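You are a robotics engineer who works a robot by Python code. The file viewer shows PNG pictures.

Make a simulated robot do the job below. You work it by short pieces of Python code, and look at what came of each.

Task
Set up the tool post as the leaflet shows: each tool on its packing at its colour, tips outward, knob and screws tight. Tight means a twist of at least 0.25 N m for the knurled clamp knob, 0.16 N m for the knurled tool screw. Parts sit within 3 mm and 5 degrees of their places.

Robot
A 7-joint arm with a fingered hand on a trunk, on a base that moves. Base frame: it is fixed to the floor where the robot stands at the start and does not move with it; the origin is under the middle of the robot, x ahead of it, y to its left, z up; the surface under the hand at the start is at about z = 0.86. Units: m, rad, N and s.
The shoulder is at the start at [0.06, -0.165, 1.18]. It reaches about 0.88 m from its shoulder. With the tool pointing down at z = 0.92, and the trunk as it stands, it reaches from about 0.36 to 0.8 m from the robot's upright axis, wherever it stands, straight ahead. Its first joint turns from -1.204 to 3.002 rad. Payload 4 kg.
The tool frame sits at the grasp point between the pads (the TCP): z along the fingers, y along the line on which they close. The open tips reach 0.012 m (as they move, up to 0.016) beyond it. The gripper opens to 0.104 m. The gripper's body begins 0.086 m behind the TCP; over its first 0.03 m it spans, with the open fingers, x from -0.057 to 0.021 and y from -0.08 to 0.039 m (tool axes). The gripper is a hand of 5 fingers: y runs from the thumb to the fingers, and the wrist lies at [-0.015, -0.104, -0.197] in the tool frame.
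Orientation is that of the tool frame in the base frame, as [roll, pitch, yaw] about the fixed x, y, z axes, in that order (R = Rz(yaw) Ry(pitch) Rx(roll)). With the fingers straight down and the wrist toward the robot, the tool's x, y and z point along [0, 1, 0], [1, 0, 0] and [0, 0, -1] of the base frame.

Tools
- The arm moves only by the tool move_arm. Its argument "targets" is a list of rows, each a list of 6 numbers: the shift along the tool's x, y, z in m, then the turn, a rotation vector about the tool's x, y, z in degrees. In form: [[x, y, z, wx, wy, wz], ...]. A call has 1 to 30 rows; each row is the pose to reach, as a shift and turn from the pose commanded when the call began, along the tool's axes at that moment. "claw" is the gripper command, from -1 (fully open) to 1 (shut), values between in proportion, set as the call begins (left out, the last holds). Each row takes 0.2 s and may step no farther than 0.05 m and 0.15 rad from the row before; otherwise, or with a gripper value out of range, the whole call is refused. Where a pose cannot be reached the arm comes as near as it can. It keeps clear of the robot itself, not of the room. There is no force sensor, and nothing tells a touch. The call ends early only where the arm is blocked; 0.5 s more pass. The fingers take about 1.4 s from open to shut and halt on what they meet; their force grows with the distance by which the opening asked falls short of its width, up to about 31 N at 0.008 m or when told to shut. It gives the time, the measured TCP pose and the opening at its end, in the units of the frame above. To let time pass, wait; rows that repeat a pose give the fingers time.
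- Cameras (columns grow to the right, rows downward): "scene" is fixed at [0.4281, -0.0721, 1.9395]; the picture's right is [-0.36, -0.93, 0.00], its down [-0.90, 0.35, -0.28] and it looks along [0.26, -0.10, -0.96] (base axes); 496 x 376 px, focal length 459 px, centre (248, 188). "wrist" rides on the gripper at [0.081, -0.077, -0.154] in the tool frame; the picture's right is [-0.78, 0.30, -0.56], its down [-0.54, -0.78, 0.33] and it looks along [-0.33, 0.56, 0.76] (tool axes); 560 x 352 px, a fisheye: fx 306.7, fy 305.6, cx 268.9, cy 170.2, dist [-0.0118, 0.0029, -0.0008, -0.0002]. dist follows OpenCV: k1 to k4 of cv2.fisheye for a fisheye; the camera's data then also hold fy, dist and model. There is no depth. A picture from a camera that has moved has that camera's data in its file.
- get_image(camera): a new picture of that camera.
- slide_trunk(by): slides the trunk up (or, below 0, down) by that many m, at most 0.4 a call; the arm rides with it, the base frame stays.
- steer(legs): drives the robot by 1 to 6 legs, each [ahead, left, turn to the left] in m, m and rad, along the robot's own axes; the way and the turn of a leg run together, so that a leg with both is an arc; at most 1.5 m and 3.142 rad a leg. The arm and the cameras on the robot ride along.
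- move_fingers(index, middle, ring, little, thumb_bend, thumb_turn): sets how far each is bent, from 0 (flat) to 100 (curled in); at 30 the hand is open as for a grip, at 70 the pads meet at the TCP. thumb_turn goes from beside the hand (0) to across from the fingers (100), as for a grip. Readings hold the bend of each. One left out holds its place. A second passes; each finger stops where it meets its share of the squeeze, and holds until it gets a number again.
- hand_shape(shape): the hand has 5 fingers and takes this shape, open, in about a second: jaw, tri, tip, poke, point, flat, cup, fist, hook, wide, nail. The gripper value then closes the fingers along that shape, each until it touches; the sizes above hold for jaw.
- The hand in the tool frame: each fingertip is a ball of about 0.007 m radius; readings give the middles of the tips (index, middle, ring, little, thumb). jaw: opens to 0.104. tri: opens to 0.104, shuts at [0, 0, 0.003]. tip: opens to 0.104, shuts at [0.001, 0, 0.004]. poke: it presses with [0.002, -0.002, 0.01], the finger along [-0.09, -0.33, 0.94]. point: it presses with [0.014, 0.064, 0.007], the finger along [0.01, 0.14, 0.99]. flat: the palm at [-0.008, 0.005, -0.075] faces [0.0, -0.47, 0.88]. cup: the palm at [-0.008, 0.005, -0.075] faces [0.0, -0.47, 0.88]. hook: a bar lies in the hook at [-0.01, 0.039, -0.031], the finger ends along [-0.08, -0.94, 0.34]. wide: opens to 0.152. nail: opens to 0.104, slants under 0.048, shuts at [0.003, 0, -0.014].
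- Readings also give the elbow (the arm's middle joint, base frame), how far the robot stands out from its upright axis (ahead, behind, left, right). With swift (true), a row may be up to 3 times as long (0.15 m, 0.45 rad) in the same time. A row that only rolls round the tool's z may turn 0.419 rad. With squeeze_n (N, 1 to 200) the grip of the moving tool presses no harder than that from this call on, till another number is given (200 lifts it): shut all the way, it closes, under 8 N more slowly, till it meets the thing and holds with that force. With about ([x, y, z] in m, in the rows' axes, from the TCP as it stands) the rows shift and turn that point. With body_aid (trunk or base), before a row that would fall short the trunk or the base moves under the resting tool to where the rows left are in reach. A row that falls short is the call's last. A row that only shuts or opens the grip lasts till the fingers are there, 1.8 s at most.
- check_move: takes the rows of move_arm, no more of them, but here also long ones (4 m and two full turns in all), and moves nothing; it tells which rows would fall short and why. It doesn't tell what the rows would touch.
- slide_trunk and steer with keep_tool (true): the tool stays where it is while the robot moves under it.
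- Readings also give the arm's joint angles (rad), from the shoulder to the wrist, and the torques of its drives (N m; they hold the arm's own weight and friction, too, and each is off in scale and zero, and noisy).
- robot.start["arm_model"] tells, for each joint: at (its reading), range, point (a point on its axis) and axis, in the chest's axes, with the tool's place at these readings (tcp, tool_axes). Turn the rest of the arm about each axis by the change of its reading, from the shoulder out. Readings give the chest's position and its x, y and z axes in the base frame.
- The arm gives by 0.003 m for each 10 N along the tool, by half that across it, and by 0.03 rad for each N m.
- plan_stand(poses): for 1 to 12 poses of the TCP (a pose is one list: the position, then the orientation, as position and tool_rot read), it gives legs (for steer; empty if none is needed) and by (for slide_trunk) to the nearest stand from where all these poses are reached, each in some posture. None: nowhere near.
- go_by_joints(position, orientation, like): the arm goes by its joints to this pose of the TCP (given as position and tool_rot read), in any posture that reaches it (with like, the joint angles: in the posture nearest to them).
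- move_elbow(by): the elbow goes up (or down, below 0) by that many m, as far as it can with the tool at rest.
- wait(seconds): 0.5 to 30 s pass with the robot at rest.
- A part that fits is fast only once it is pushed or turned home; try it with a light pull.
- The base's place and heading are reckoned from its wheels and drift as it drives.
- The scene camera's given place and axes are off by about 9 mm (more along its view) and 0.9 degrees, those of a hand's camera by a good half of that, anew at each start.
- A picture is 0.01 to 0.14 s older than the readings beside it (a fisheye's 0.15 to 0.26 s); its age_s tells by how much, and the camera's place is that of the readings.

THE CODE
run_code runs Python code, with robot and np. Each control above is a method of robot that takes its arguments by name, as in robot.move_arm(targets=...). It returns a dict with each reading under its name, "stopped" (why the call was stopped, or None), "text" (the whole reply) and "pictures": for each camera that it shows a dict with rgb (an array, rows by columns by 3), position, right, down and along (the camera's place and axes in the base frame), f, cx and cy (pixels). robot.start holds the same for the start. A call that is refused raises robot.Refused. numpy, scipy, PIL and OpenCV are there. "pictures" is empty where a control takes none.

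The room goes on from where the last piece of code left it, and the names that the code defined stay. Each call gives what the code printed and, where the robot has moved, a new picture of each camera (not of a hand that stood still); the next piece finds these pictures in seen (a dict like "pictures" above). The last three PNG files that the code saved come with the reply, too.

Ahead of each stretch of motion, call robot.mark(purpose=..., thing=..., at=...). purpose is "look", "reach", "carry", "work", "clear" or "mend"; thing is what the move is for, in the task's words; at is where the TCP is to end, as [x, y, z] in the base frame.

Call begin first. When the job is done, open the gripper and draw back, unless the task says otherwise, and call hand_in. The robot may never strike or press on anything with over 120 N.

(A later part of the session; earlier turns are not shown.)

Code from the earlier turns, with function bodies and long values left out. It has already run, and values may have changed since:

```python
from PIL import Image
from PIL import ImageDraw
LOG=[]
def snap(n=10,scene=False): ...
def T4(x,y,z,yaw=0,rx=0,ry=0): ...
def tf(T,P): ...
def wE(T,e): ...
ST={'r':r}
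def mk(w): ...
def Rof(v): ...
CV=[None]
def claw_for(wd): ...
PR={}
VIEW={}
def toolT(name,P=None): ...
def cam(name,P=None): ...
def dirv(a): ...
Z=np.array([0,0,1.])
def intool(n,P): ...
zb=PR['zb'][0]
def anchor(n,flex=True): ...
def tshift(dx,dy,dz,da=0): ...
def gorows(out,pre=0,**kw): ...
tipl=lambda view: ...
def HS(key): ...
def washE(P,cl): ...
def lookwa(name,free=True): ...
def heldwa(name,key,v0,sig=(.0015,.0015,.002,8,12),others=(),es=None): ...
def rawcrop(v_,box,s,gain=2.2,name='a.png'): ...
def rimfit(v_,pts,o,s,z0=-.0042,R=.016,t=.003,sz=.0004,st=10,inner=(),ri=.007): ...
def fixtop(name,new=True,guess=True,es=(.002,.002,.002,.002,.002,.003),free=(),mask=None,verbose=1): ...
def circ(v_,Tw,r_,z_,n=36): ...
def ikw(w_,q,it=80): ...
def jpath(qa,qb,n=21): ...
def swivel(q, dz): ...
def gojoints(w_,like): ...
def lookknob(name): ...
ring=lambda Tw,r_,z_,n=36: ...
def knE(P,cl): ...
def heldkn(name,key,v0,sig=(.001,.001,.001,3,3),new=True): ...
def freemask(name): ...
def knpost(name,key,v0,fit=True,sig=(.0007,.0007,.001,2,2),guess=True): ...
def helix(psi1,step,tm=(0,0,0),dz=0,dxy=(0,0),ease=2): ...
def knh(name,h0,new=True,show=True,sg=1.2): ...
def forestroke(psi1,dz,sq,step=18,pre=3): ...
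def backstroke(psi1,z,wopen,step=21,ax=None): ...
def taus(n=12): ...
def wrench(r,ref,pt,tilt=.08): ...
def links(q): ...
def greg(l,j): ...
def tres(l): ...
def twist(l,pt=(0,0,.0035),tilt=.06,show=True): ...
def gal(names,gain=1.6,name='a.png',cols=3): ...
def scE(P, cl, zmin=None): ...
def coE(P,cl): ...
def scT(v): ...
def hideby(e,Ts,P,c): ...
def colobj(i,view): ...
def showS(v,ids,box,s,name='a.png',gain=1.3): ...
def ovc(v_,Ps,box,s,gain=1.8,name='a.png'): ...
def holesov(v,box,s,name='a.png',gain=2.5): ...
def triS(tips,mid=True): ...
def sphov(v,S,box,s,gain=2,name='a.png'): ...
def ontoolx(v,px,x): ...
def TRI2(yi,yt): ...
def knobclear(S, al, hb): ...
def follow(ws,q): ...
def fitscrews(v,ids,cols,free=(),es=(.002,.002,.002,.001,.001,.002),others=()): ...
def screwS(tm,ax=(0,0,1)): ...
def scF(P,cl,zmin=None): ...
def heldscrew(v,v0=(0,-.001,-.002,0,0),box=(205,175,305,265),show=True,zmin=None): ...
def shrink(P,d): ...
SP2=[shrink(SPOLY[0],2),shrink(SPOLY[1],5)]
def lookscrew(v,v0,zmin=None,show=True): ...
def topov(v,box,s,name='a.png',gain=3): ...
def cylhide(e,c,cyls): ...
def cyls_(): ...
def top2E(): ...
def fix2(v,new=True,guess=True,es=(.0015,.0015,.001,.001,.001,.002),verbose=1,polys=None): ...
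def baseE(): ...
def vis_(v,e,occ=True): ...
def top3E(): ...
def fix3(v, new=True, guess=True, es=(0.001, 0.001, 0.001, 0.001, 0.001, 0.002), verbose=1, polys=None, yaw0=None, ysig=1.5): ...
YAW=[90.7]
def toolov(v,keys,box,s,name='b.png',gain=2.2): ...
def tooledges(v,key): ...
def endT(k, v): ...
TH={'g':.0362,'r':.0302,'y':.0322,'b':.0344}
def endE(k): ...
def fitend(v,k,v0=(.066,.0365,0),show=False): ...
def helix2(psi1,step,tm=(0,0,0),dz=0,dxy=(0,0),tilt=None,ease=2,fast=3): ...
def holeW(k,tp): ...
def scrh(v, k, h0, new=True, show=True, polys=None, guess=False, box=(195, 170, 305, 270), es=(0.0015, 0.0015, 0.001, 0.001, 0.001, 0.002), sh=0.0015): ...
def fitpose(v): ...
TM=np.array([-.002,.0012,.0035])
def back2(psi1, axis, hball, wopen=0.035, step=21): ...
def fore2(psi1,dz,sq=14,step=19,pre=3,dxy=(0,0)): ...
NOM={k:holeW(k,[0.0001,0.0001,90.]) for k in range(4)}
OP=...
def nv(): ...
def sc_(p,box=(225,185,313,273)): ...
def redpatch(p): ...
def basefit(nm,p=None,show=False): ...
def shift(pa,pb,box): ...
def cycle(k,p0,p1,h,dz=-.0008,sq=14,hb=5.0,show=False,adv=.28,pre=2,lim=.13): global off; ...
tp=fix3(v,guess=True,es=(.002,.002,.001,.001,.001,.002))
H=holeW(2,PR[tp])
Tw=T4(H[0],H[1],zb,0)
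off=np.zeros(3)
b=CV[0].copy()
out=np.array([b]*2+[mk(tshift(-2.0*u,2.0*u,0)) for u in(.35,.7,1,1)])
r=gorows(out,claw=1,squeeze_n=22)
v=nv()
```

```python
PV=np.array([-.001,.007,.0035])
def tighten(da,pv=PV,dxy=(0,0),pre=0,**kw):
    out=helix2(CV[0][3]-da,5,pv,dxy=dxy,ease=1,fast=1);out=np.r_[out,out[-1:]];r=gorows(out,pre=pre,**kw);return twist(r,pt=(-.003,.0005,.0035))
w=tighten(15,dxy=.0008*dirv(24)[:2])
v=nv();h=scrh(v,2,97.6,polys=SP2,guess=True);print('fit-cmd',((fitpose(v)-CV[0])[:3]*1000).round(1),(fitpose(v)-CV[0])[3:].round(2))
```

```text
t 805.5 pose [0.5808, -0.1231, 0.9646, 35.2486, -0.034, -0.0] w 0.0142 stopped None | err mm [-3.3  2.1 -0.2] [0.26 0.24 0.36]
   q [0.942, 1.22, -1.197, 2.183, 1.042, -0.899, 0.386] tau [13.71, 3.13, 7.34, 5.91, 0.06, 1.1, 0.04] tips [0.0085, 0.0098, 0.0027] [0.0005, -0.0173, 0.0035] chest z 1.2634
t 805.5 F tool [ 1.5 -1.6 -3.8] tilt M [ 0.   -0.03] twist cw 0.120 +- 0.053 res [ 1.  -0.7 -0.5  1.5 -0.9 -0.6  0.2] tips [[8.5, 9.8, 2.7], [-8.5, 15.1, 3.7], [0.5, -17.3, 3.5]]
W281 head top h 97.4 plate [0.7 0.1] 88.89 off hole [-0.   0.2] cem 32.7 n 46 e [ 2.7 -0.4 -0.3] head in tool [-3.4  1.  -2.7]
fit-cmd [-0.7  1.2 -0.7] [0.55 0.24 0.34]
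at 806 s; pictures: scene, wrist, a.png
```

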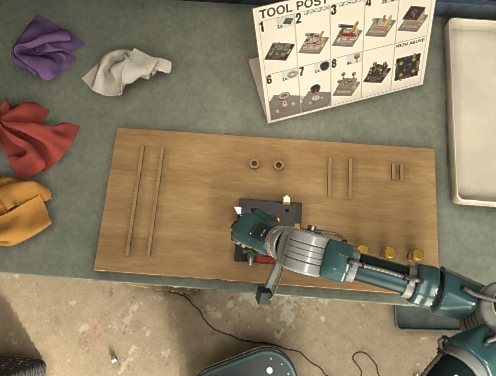

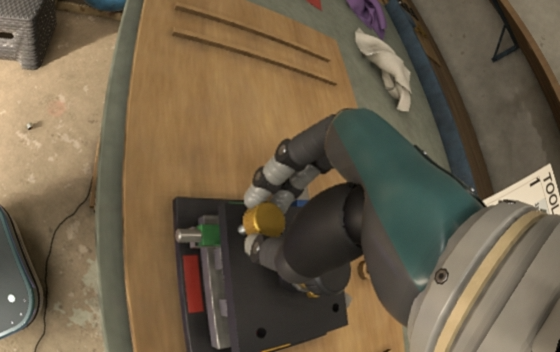

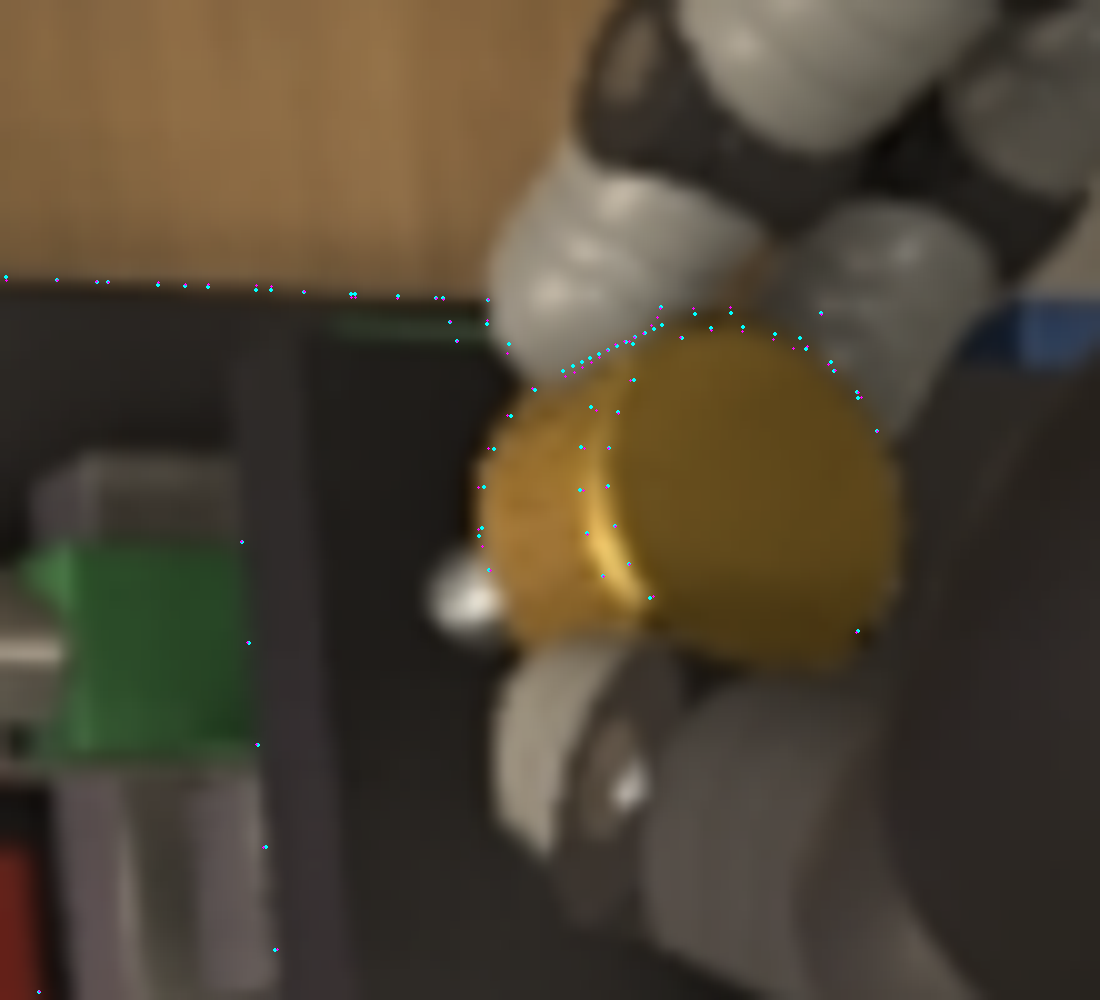

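```python
w=tighten(8,pv=np.array([-.0034,.001,.0035]),dxy=-.0012*dirv(30+90)[:2])
v=nv();h=scrh(v,2,97.5,polys=SP2,guess=True);print('fit-cmd',((fitpose(v)-CV[0])[:3]*1000).round(1),(fitpose(v)-CV[0])[3:].round(2))
```

```text
t 806.8 pose [0.5814, -0.1184, 0.9669, 27.3996, -0.2631, -0.2292] w 0.0055 stopped None | err mm [-3.6  7.5  2.1] [0.41 0.01 0.13]
   q [0.918, 1.204, -1.182, 2.224, 0.899, -0.965, 0.607] tau [11.79, 8.04, 6.28, 1.0, -0.73, -1.79, -0.37] tips [0.0072, 0.0063, 0.0024] [0.0099, -0.0007, -0.0006] chest z 1.2635
t 806.8 F tool [-7.8 -8.6 -1. ] tilt M [0.03 0.01] twist cw 0.139 +- 0.056 res [ 0.8 -2.4  1.4 -1.9  1.  -1.9 -0.2] tips [[7.2, 6.3, 2.4], [-8.2, 8.6, 3.9], [9.9, -0.7, -0.6]]
W282 head top h 93.8 plate [ 0.2 -0.3] 92.89 off hole [-0.2 -0.3] cem 6.4 n 20 e [ 2.4 -0.7 -1.1] head in tool [-7.3 -6.5  1.5]
fit-cmd [-0.7  6.9  0. ] [0.58 0.01 0.17]
at 807 s; pictures: scene, wrist, a.png
```

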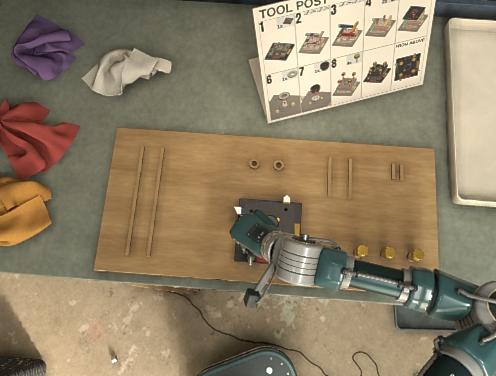

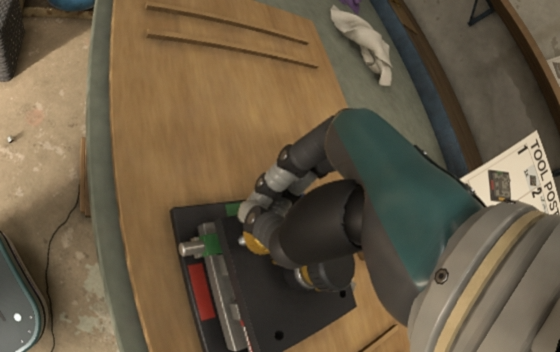

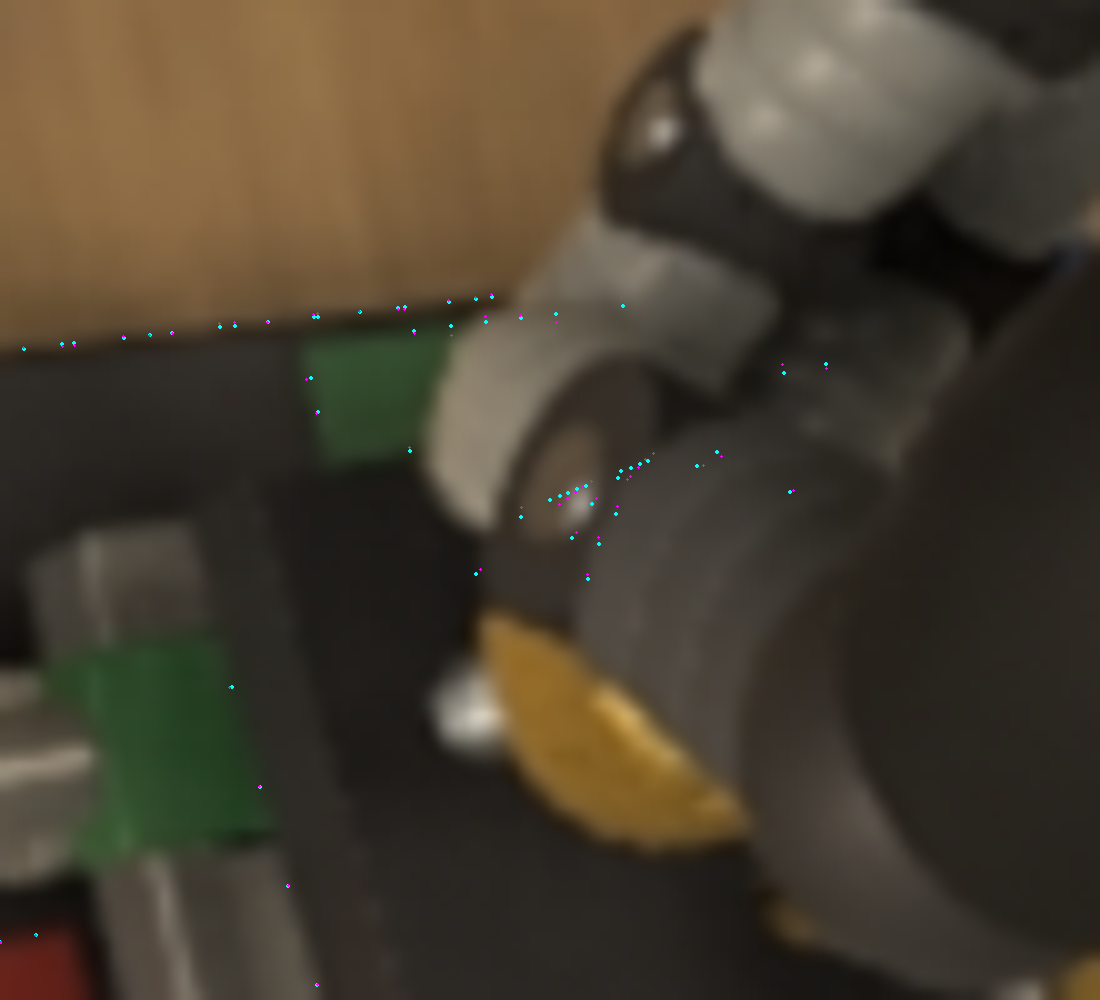

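```python
ims=[]
for v_ in('W262','W280','W281','W282','W256','W257'):
    tp_=np.array(VIEW[v_]['p']['r']['fingertips']);T_=toolT(v_);c=cam(v_)['position'];Ps=[]
    for j,rr in((0,.007),(1,.007),(4,.008)):
        p_=tf(T_,tp_[j]);d=p_-c;d/=np.linalg.norm(d);a=np.cross(d,Z);a/=np.linalg.norm(a);b=np.cross(d,a);an=np.arange(24)*np.pi/12;Ps.append((p_+rr*(np.cos(an)[:,None]*a+np.sin(an)[:,None]*b),'red'))
    im=ovc(v_,Ps,(228,165,312,280),7,2.6,None);ImageDraw.Draw(im).text((3,3),v_,fill='white');ims.append(im);print(v_,(tp_[[0,1,4]]*1000).round(1).tolist(),VIEW[v_]['p']['r']['bend'])
o=Image.new('RGB',(588*3,805*2))
for i,im in enumerate(ims): o.paste(im,((i%3)*588,(i//3)*805))
o.save('a.png')
for l in LOG[-70:]:
    if l['t']>705 and l['t']<719 or l['t']>794: twist(l,pt=(-.002,0,.0035))
```

```text
W262 [[9.2, 12.7, 4.6], [-8.7, 15.9, 3.7], [-0.1, -17.5, 3.5]] [65.0, 64.0, 100.0, 100.0, 63.0, 100.0]
W280 [[9.0, 11.8, 3.6], [-8.6, 14.2, 3.5], [0.0, -18.4, 1.9]] [66.0, 65.0, 100.0, 100.0, 61.0, 100.0]
W281 [[8.5, 9.8, 2.7], [-8.5, 15.1, 3.7], [0.5, -17.3, 3.5]] [68.0, 64.0, 100.0, 100.0, 62.0, 100.0]
W282 [[7.2, 6.3, 2.4], [-8.2, 8.6, 3.9], [9.9, -0.7, -0.6]] [70.0, 69.0, 100.0, 100.0, 69.0, 97.0]
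W256 [[9.7, 21.6, 4.2], [-8.6, 19.9, 2.6], [0.6, -23.6, 3.2]] [59.0, 61.0, 100.0, 100.0, 57.0, 100.0]
W257 [[9.5, 22.8, 4.3], [-9.2, 16.5, 1.6], [-8.1, -19.5, 1.0]] [58.0, 64.0, 100.0, 100.0, 58.0, 100.0]
t 707.8 F tool [12.3 -5.2  3.7] tilt M [ 0.05 -0.05] twist cw 0.153 +- 0.060 res [ 2.5  2.   0.4 -3.   1.6  1.4 -0.6] tips [[9.5, 22.8, 4.3], [-9.2, 16.5, 1.6], [-8.1, -19.5, 1.0]]
t 709.7 F tool [-0.2 -0.2 -0.4] tilt M [-0.01  0.01] twist cw -0.021 +- 0.050 res [ 0.4 -0.3 -0.4  0.4 -0.1 -0.   0.1] tips [[8.7, 32.1, 3.8], [-8.8, 31.8, 3.5], [0.1, -33.9, 3.3]]
t 712.4 F tool [ 0.  -0.   0.1] tilt M [-0. -0.] twist cw 0.020 +- 0.049 res [-0.4 -0.3  0.1  0.  -0.1 -0.1  0. ] tips [[8.7, 32.1, 3.8], [-8.8, 31.8, 3.5], [0.1, -33.9, 3.3]]
t 715.3 F tool [-1.5  0.3 -3.1] tilt M [-0.01 -0.01] twist cw 0.057 +- 0.049 res [ 0.2 -1.2 -0.4  0.1 -0.1 -0.4  0.1] tips [[10.0, 20.6, 3.7], [-8.9, 22.9, 3.8], [0.5, -22.8, 3.1]]
t 716.6 F tool [-6.5  0.3 -7.1] tilt M [-0.01 -0.  ] twist cw 0.410 +- 0.051 res [-0.5 -0.5 -0.1  0.3 -0.2 -0.3  0.1] tips [[8.9, 18.7, 3.6], [-8.9, 22.9, 3.8], [-6.2, -23.1, 2.1]]
t 718.4 F tool [-0.2 -0.2 -0.4] tilt M [0.   0.01] twist cw -0.019 +- 0.049 res [ 0.3  0.4 -0.2  0.3 -0.1  0.1  0. ] tips [[9.2, 32.3, 4.1], [-7.9, 31.3, 3.8], [-1.4, -33.6, 2.8]]
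t 794.5 F tool [ 0.1 -0.3 -0.2] tilt M [-0.01  0.01] twist cw -0.031 +- 0.050 res [-0.3 -0.2  0.2 -0.9  0.3 -0.1 -0. ] tips [[9.0, 25.0, 4.1], [-9.3, 24.0, 4.0], [0.5, -24.4, 3.4]]
t 797.6 F tool [-12.1  -2.7  -1.4] tilt M [ 0.   -0.05] twist cw 0.241 +- 0.060 res [ 0.9 -4.5  0.4 -1.7 -0.  -3.7 -0.3] tips [[6.5, 5.6, 1.3], [-8.2, 15.1, 4.3], [6.8, -6.5, 0.3]]
t 800.8 F tool [0.1 0.9 0.8] tilt M [-0.   -0.02] twist cw 0.016 +- 0.053 res [ 0.   0.1 -0.3  1.3 -0.7  0.   0.1] tips [[9.1, 26.4, 4.5], [-8.4, 26.0, 3.9], [0.2, -26.5, 2.8]]
t 803.3 F tool [-2.2  1.7 -0.9] tilt M [-0.    0.02] twist cw -0.008 +- 0.053 res [ 1.1  0.1 -0.3 -1.2  0.6  0.1 -0.1] tips [[9.0, 11.8, 3.6], [-8.6, 14.2, 3.5], [0.0, -18.4, 1.9]]
t 805.5 F tool [ 1.5 -1.6 -3.8] tilt M [ 0.   -0.03] twist cw 0.118 +- 0.053 res [ 1.  -0.7 -0.5  1.6 -0.9 -0.6  0.2] tips [[8.5, 9.8, 2.7], [-8.5, 15.1, 3.7], [0.5, -17.3, 3.5]]
t 806.8 F tool [-7.9 -8.6 -1. ] tilt M [0.03 0.01] twist cw 0.151 +- 0.056 res [ 0.8 -2.4  1.4 -1.9  1.  -1.9 -0.2] tips [[7.2, 6.3, 2.4], [-8.2, 8.6, 3.9], [9.9, -0.7, -0.6]]
at 807 s; pictures: a.png
```

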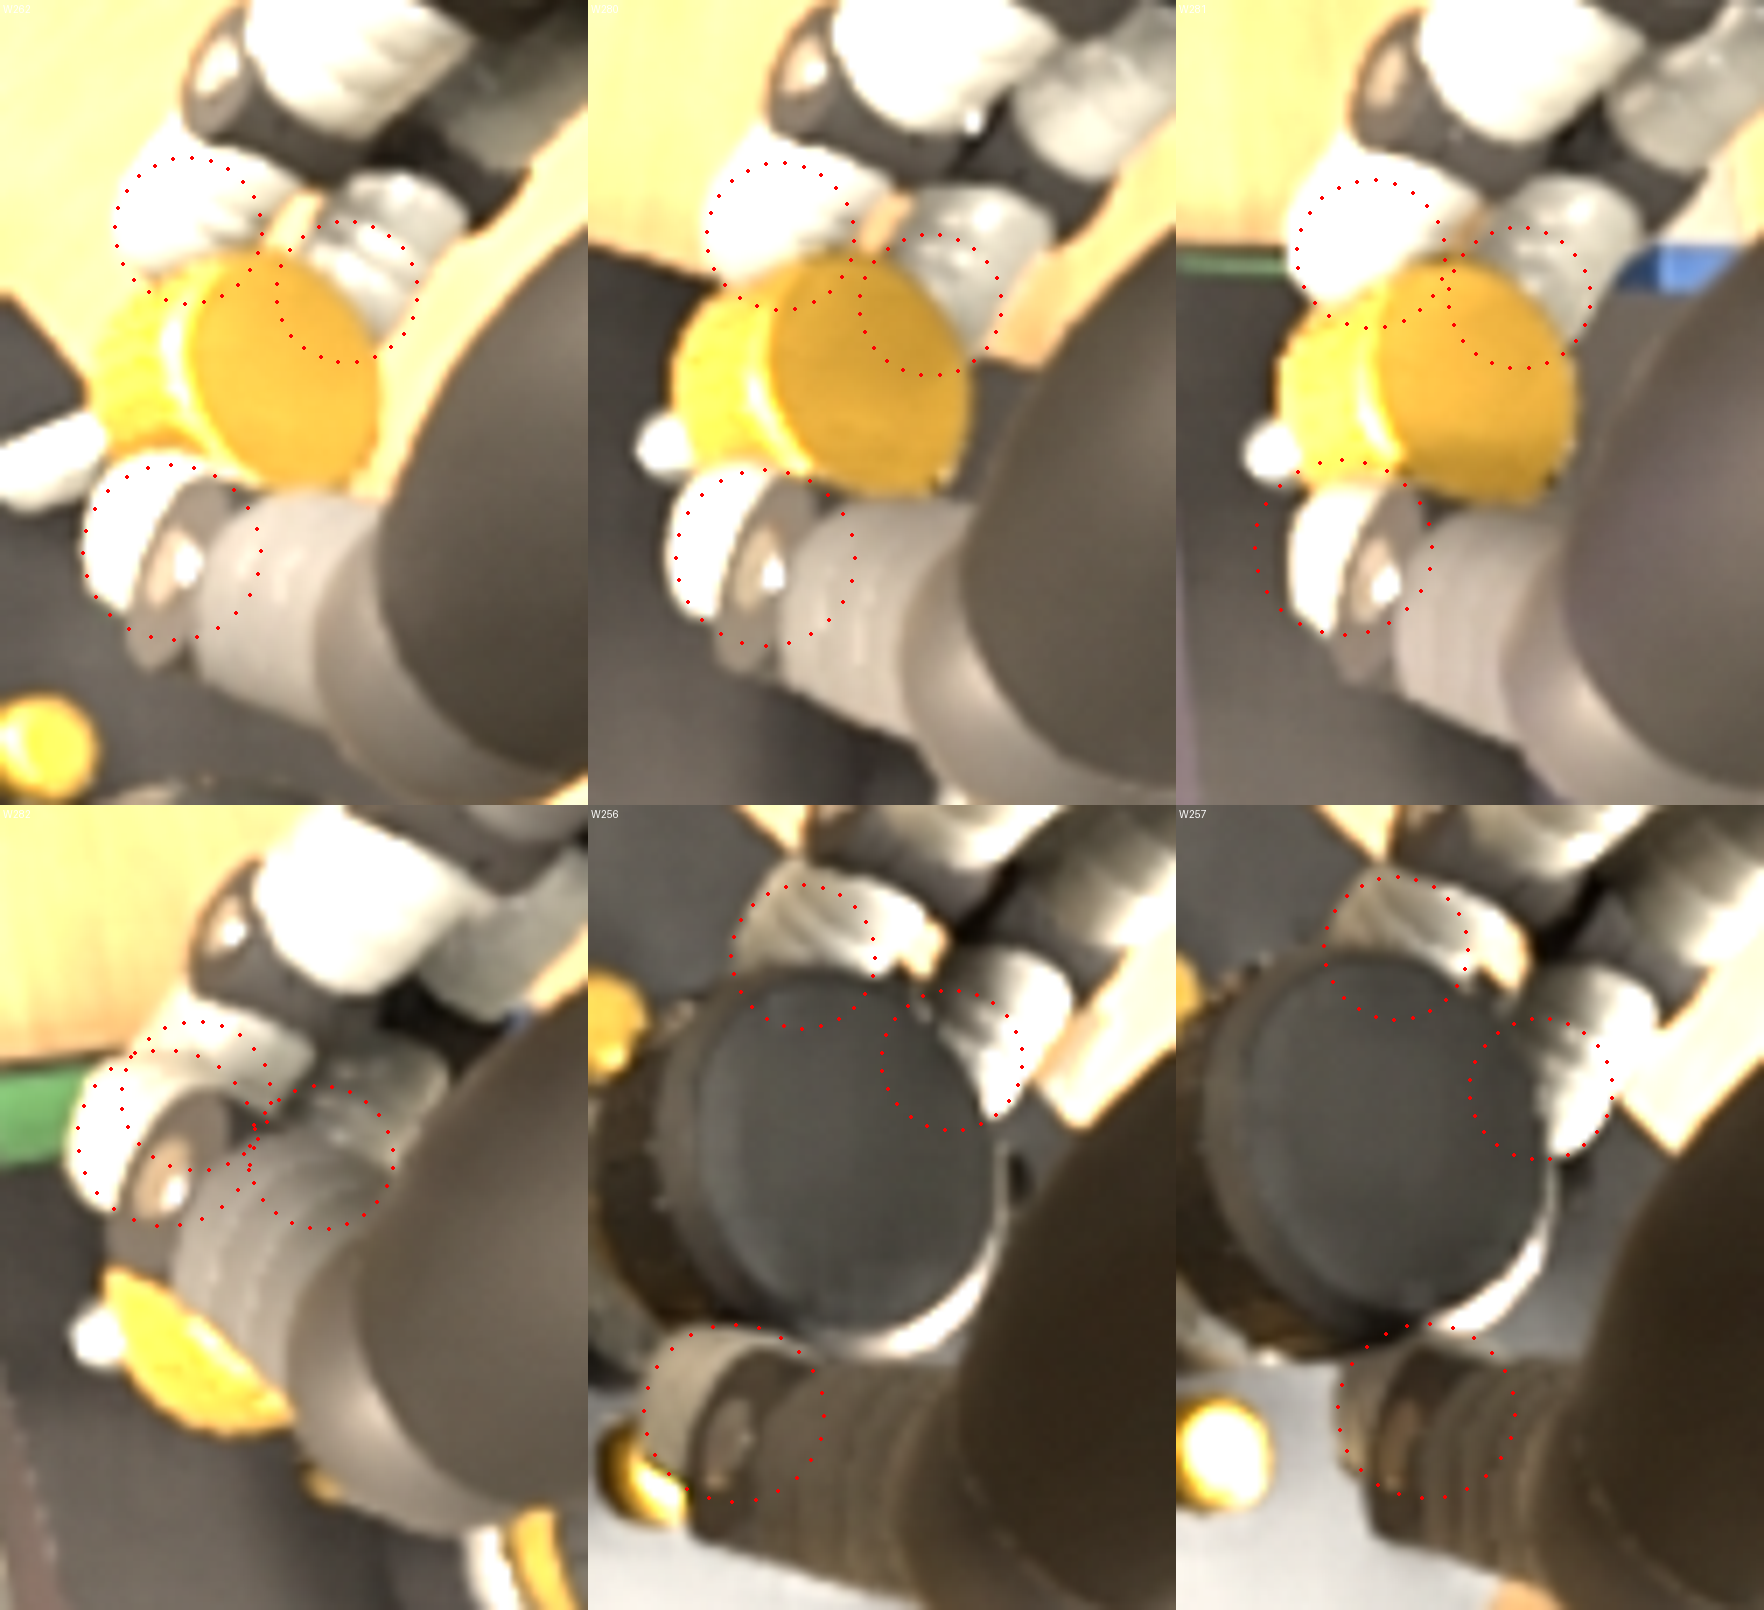

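```python
robot.mark(purpose='mend',thing='knurled tool screw',at=[float(x) for x in CV[0][:3]])
def back3(psi1,axis,hball,tm,wopen=.036,step=16,pre=1):
    v=CV[0];tm=np.array(tm,float);P0=v[:3]+Rof(v)@tm;out=helix2(psi1,step,tm,dz=zb+hball/1000-P0[2],dxy=np.array(axis[:2])-P0[:2],tilt=(0,0),fast=2);return gorows(out,pre=pre,claw=claw_for(wopen),swift=True,squeeze_n=200)
r=back3(42,holeW(2,[.0001,.0001,91.3]),97.5-6,(.0015,0,.0035),wopen=.038,step=8)
YAW[0]=92.5;v=nv();h=scrh(v,2,97.5,polys=OP,guess=False,es=(.002,.002,.001,.001,.001,.002));print('fit-cmd',((fitpose(v)-CV[0])[:3]*1000).round(1));twist(r)
fitend(v,'g',(.0675,.0365,0));basefit('Sc',snap(12,scene=True))
```

```text
t 808.7 pose [0.5826, -0.1257, 0.9652, 41.8377, 0.034, 0.2292] w 0.0378 stopped None | err mm [-2.   2.5  0.7] [-0.16  0.03  0.23]
   q [0.953, 1.23, -1.194, 2.138, 1.187, -0.86, 0.175] tau [11.85, 3.97, 6.85, 4.25, -0.02, 1.14, -0.08] tips [0.0094, 0.0267, 0.0047] [-0.0003, -0.0268, 0.0036] chest z 1.2636
W283 head top h 98.3 plate [ 0.2 -0. ] 93.0 off hole [-0.5  0. ] cem 56.9 n 79 e [ 3.  -0.4 -0.5] head in tool [ 0.6 -2.2 -3. ]
fit-cmd [-1.   1.4  0.3]
t 808.7 F tool [ 0.1 -0.3 -0.7] tilt M [-0.02  0.  ] twist cw 0.032 +- 0.053 res [-0.7  1.1 -0.4  0.3  0.   0.7 -0. ] tips [[9.4, 26.7, 4.7], [-8.8, 26.0, 3.4], [-0.3, -26.8, 3.6]]
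W283 g end [68.8 36.6] -0.1 n 25
Sc base shift u,v mm [-3.1 -0.2] yaw -0.38 n 49
at 809 s; pictures: scene, wrist, a.png
```

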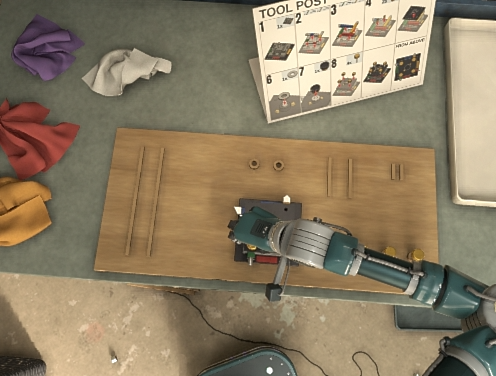

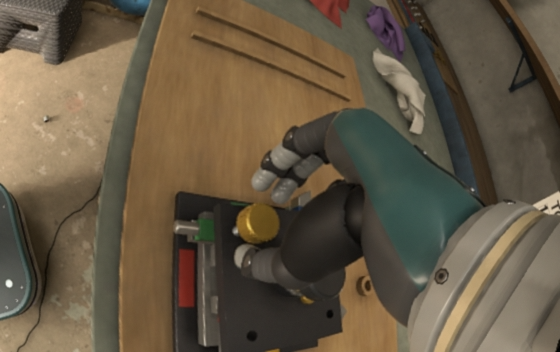

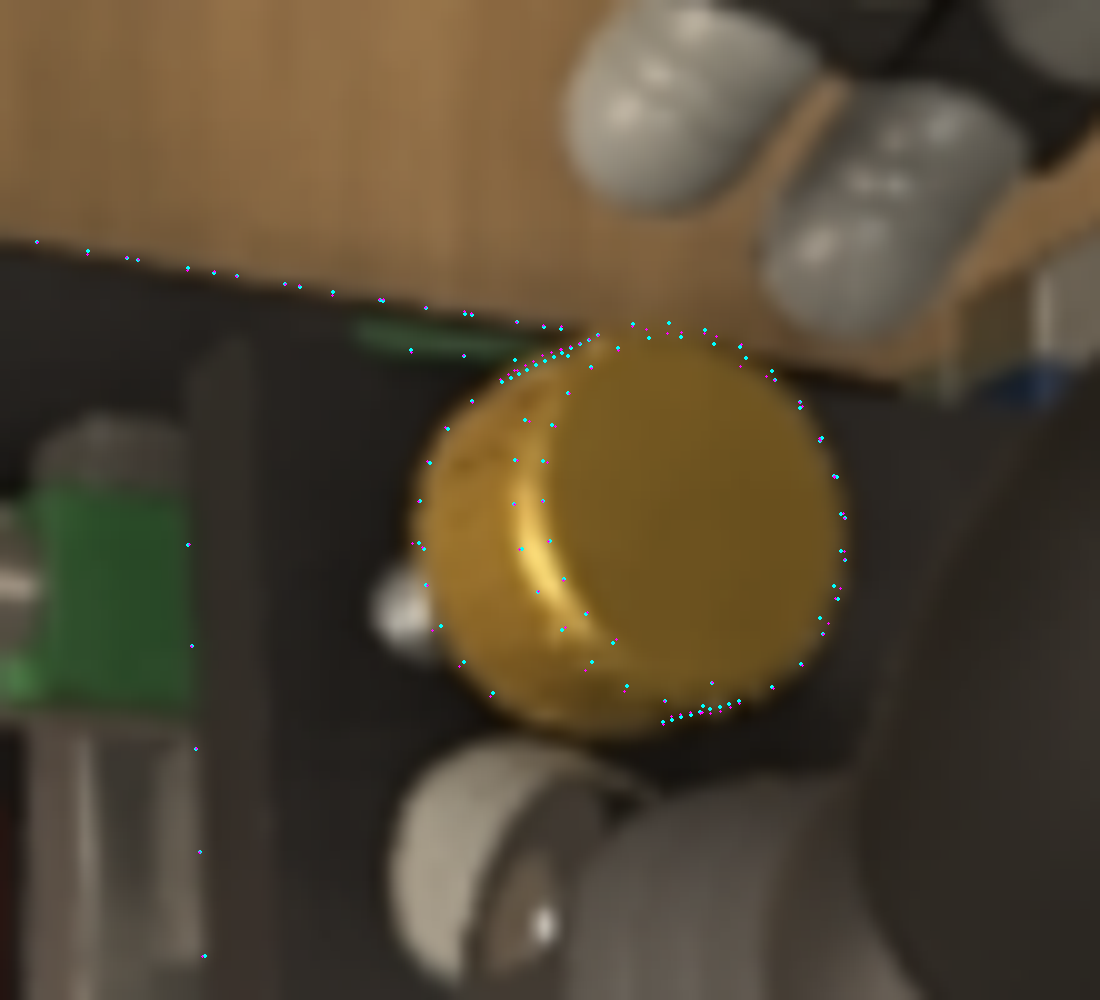

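```python
def endov(v,k,u,box,s,gain=2.2):
    e=wE(endT(k,[u,.0365,0]),endE(k));return ovc(v,[(e[0][e[3]==0],'red'),(tf(endT(k,[.0698,.0365,0]),np.array([[0,y,TH[k]] for y in np.linspace(-.008,.008,7)])),'cyan')],box,s,gain,None)
o=Image.new('RGB',(1800,1200))
for i,(v_,bx) in enumerate((('W265',(175,185,235,245)),('W273',(180,178,240,238)),('W277',(180,178,240,238)),('W279',(170,192,230,252)),('W281',(168,203,228,263)),('W283',(166,198,226,258)))):
    im=endov(v_,'g',.066,bx,10);ImageDraw.Draw(im).text((3,3),v_,fill='white');o.paste(im,((i%3)*600,(i//3)*600))
o.save('a.png')
```

```text
at 809 s; pictures: a.png
```

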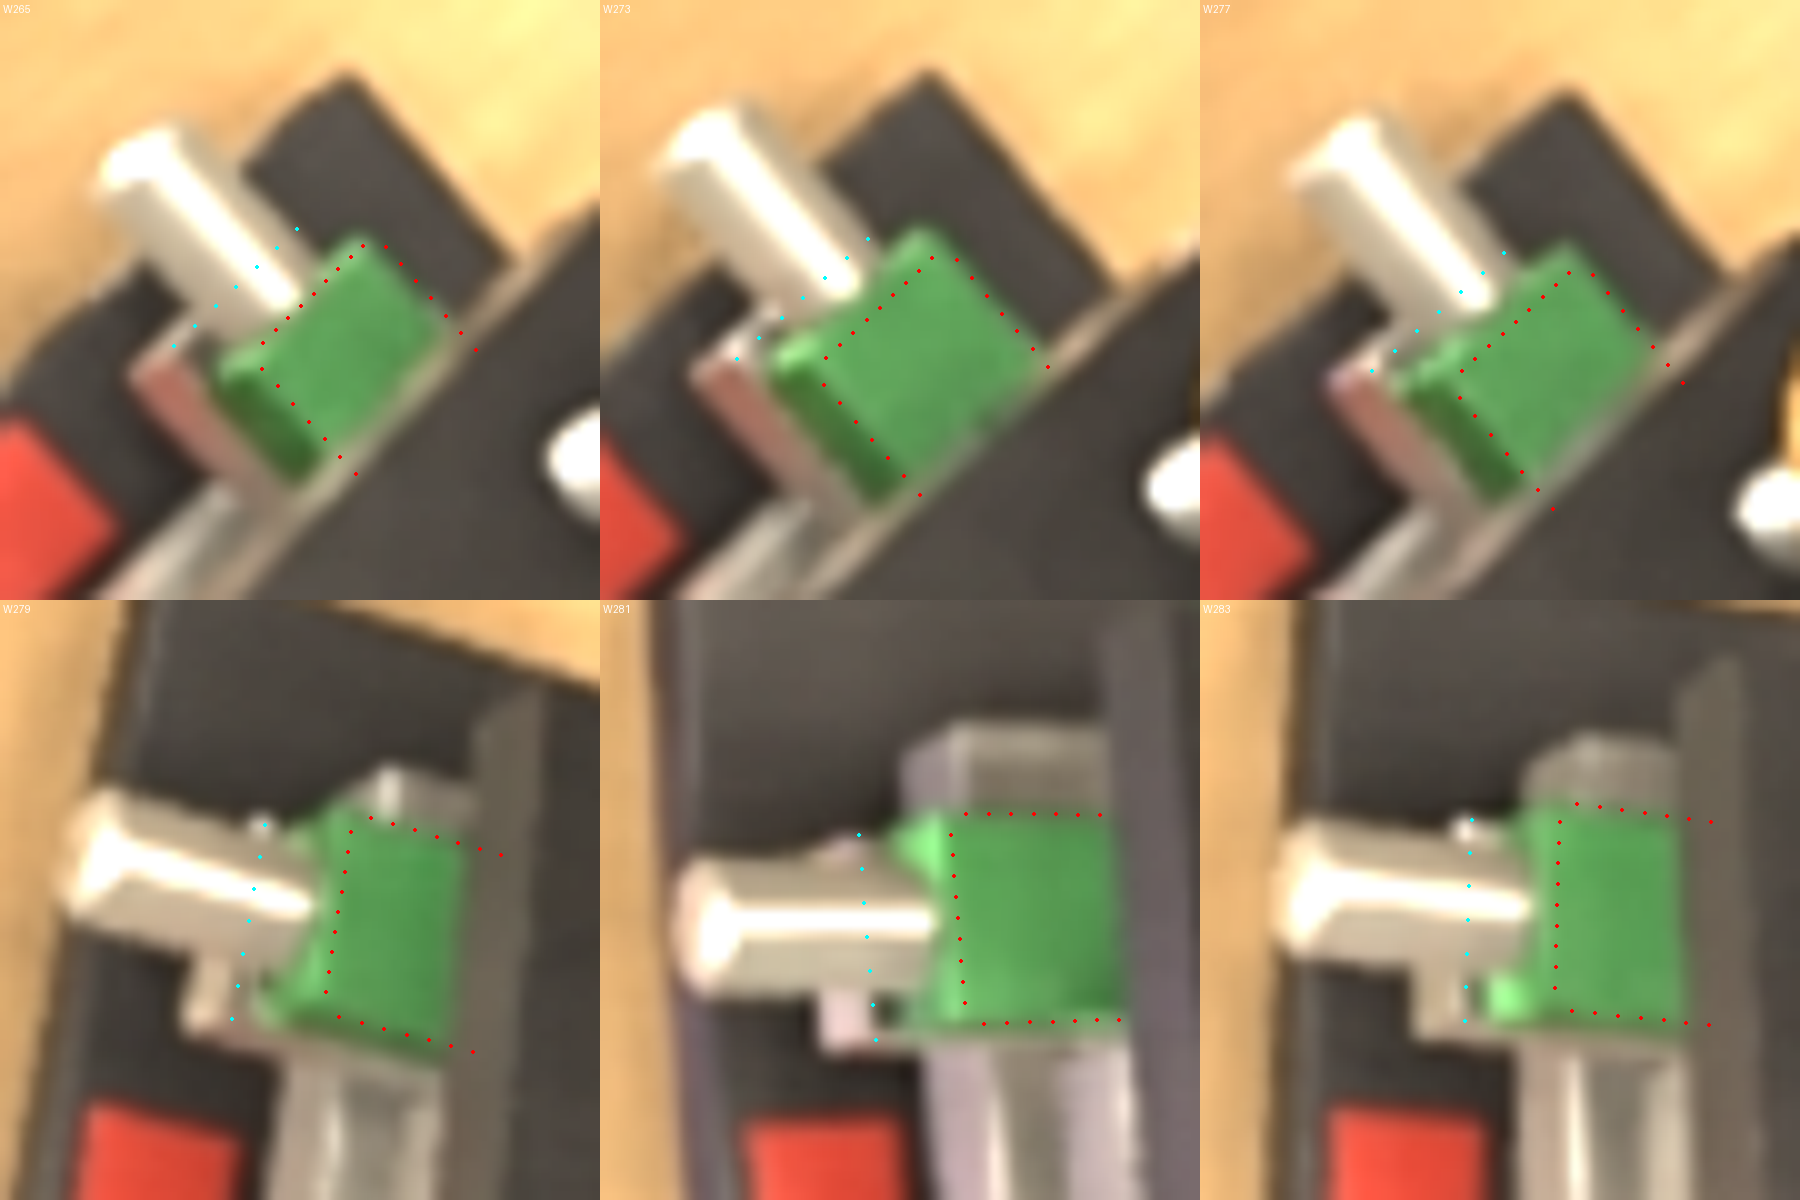

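```python
anchor(v,flex=False)
robot.mark(purpose='work',thing='knurled tool screw',at=[float(x) for x in CV[0][:3]])
out=np.array([mk(tshift(-1.4,0,0))]*4)
r=gorows(out,claw=claw_for(.013),squeeze_n=200);twist(r,pt=(0,0,.0035))
v=nv();h=scrh(v,2,97.6,polys=SP2,guess=True);print('fit-cmd',((fitpose(v)-CV[0])[:3]*1000).round(1))
```

```text
t 810.0 pose [0.5831, -0.1274, 0.9645, 41.6659, 0.2058, 0.1146] w 0.0191 stopped None | err mm [-1.4  0.5 -0.3] [-0.38  0.21 -0.17]
   q [0.953, 1.227, -1.196, 2.135, 1.18, -0.867, 0.18] tau [12.55, 2.73, 7.24, 6.23, 0.21, 1.77, -0.06] tips [0.0099, 0.016, 0.0028] [0.001, -0.0147, 0.0016] chest z 1.2625
t 810.0 F tool [ 2.1  1.5 -2.2] tilt M [-0.02 -0.02] twist cw -0.070 +- 0.053 res [-0.6  1.6 -1.   2.1 -0.9  1.   0.2] tips [[9.9, 16.0, 2.8], [-9.4, 14.7, 1.8], [1.0, -14.7, 1.6]]
W284 head top h 97.7 plate [0.2 0.4] 88.89 off hole [-0.3 -0.1] cem 34.6 n 50 e [ 2.2 -0.8 -0.7] head in tool [ 1.9  2.8 -3.6]
fit-cmd [ 0.4 -1.3 -1.2]
at 810 s; pictures: scene, wrist, a.png
```

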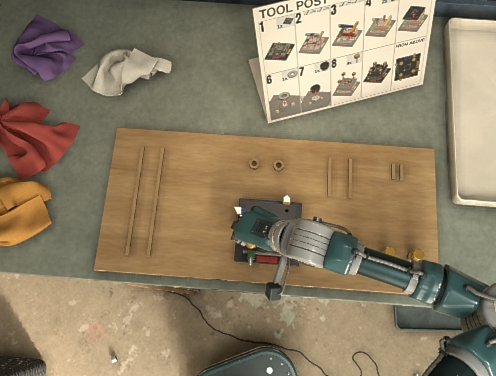

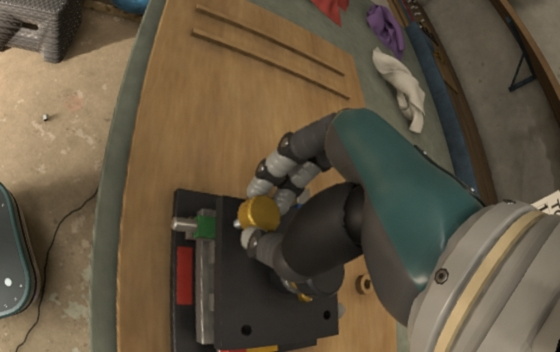

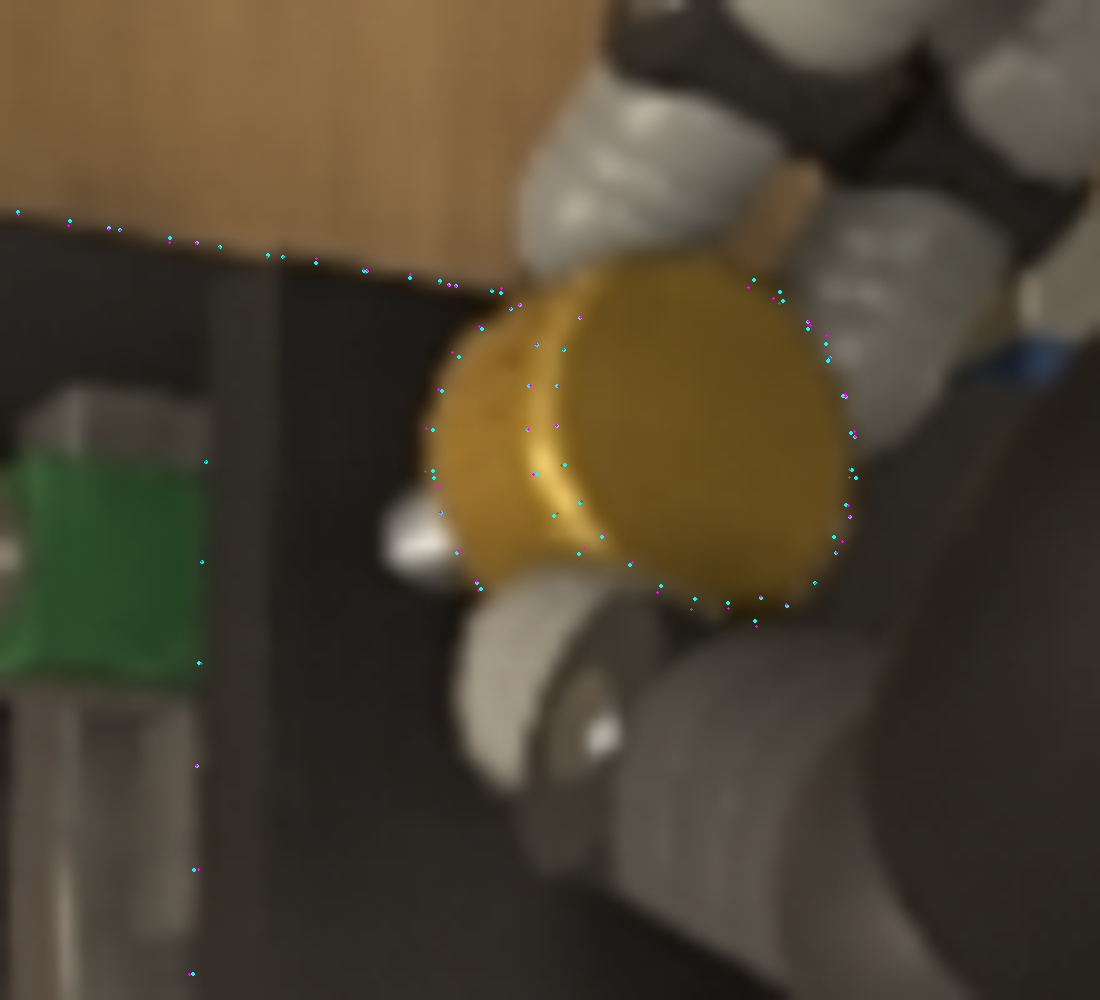

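```python
def tighten(da,pv,sx=0,sy=0,pre=0,**kw):
    a=CV[0][3]-da/2;dxy=(sx*dirv(a+90)+sy*dirv(a))[:2]/1000
    out=helix2(CV[0][3]-da,5,pv,dxy=dxy,ease=1,fast=1);r=gorows(out,pre=pre,**kw);return twist(r,pt=pv)
w=tighten(14,(.0015,.0025,.0035),sx=-1,sy=-.8)
v=nv();h=scrh(v,2,97.6,polys=SP2,guess=True);print('fit-cmd',((fitpose(v)-CV[0])[:3]*1000).round(1),(fitpose(v)-CV[0])[3:].round(2))
```

```text
t 811.3 pose [0.5821, -0.1258, 0.9638, 28.0292, -0.034, 0.2865] w 0.0197 stopped None | err mm [-1.7  3.1 -1. ] [-0.01 -0.03 -0.  ]
   q [0.974, 1.23, -1.234, 2.211, 0.946, -0.932, 0.576] tau [13.56, 5.1, 7.89, 3.07, -0.65, 0.49, -0.1] tips [0.0093, 0.0161, 0.0031] [-0.0036, -0.0141, 0.0009] chest z 1.2605
t 811.3 F tool [-3.  -1.9 -3.4] tilt M [0.01 0.01] twist cw 0.137 +- 0.052 res [ 0.4 -0.2  0.1 -0.6  0.3 -0.1 -0.1] tips [[9.3, 16.1, 3.1], [-8.6, 16.9, 3.0], [-3.6, -14.1, 0.9]]
W285 head top h 97.9 plate [ 0.5 -0.1] 87.65 off hole [-0. -0.] cem 41.0 n 50 e [ 2.9 -0.9 -0.8] head in tool [-0.1  3.2 -3.1]
fit-cmd [ 0.5  1.4 -0.5] [ 0.23 -0.07  0.03]
at 811 s; pictures: scene, wrist, a.png
```

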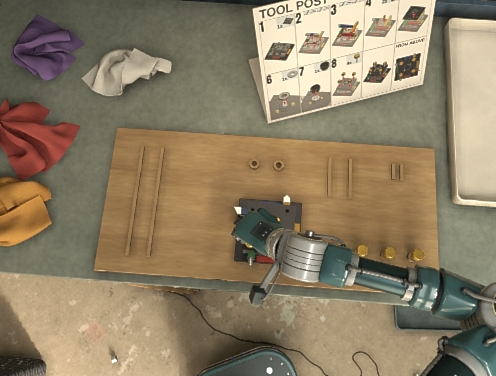

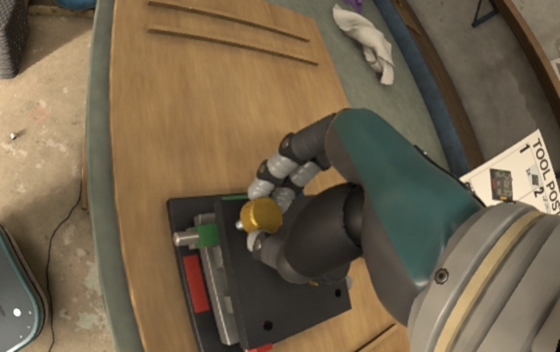

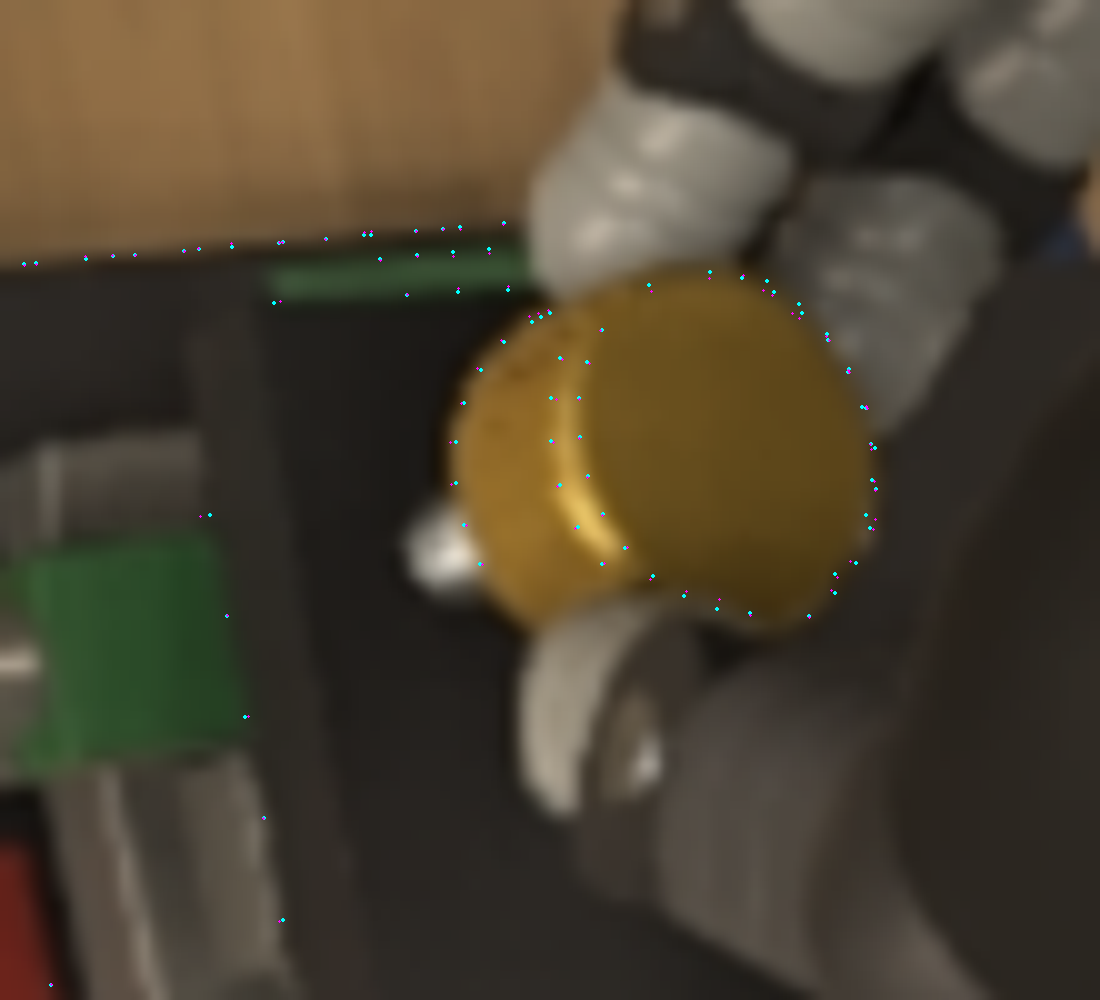

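```python
w=tighten(10,(-.0005,.003,.0035),sx=-1.2,sy=0)
v=nv();h=scrh(v,2,97.6,polys=SP2,guess=True);print('fit-cmd',((fitpose(v)-CV[0])[:3]*1000).round(1),(fitpose(v)-CV[0])[3:].round(2))
```

```text
t 812.3 pose [0.5828, -0.1277, 0.9641, 17.8307, 0.034, 0.1146] w 0.0192 stopped None | err mm [-1.3  1.8 -0.7] [-0.21  0.03 -0.17]
   q [0.948, 1.203, -1.216, 2.25, 0.803, -1.045, 0.82] tau [14.05, 4.13, 7.39, 3.91, -0.55, 0.04, -0.05] tips [0.0095, 0.0169, 0.0033] [-0.0025, -0.0137, 0.0013] chest z 1.2605
t 812.3 F tool [-2.3 -2.4 -3.2] tilt M [ 0.02 -0.02] twist cw 0.199 +- 0.051 res [ 1.7 -2.4  0.4 -0.3  0.1 -1.5 -0.1] tips [[9.5, 16.9, 3.3], [-8.2, 15.8, 2.4], [-2.5, -13.7, 1.3]]
W286 head top h 97.7 plate [ 0.3 -0.1] 87.05 off hole [-0.2 -0. ] cem 33.7 n 54 e [ 2.7 -1.4 -0.6] head in tool [ 2.   3.2 -3.8]
fit-cmd [ 0.7  0.8 -1.4] [ 0.21  0.07 -0.17]
at 812 s; pictures: scene, wrist, a.png
```

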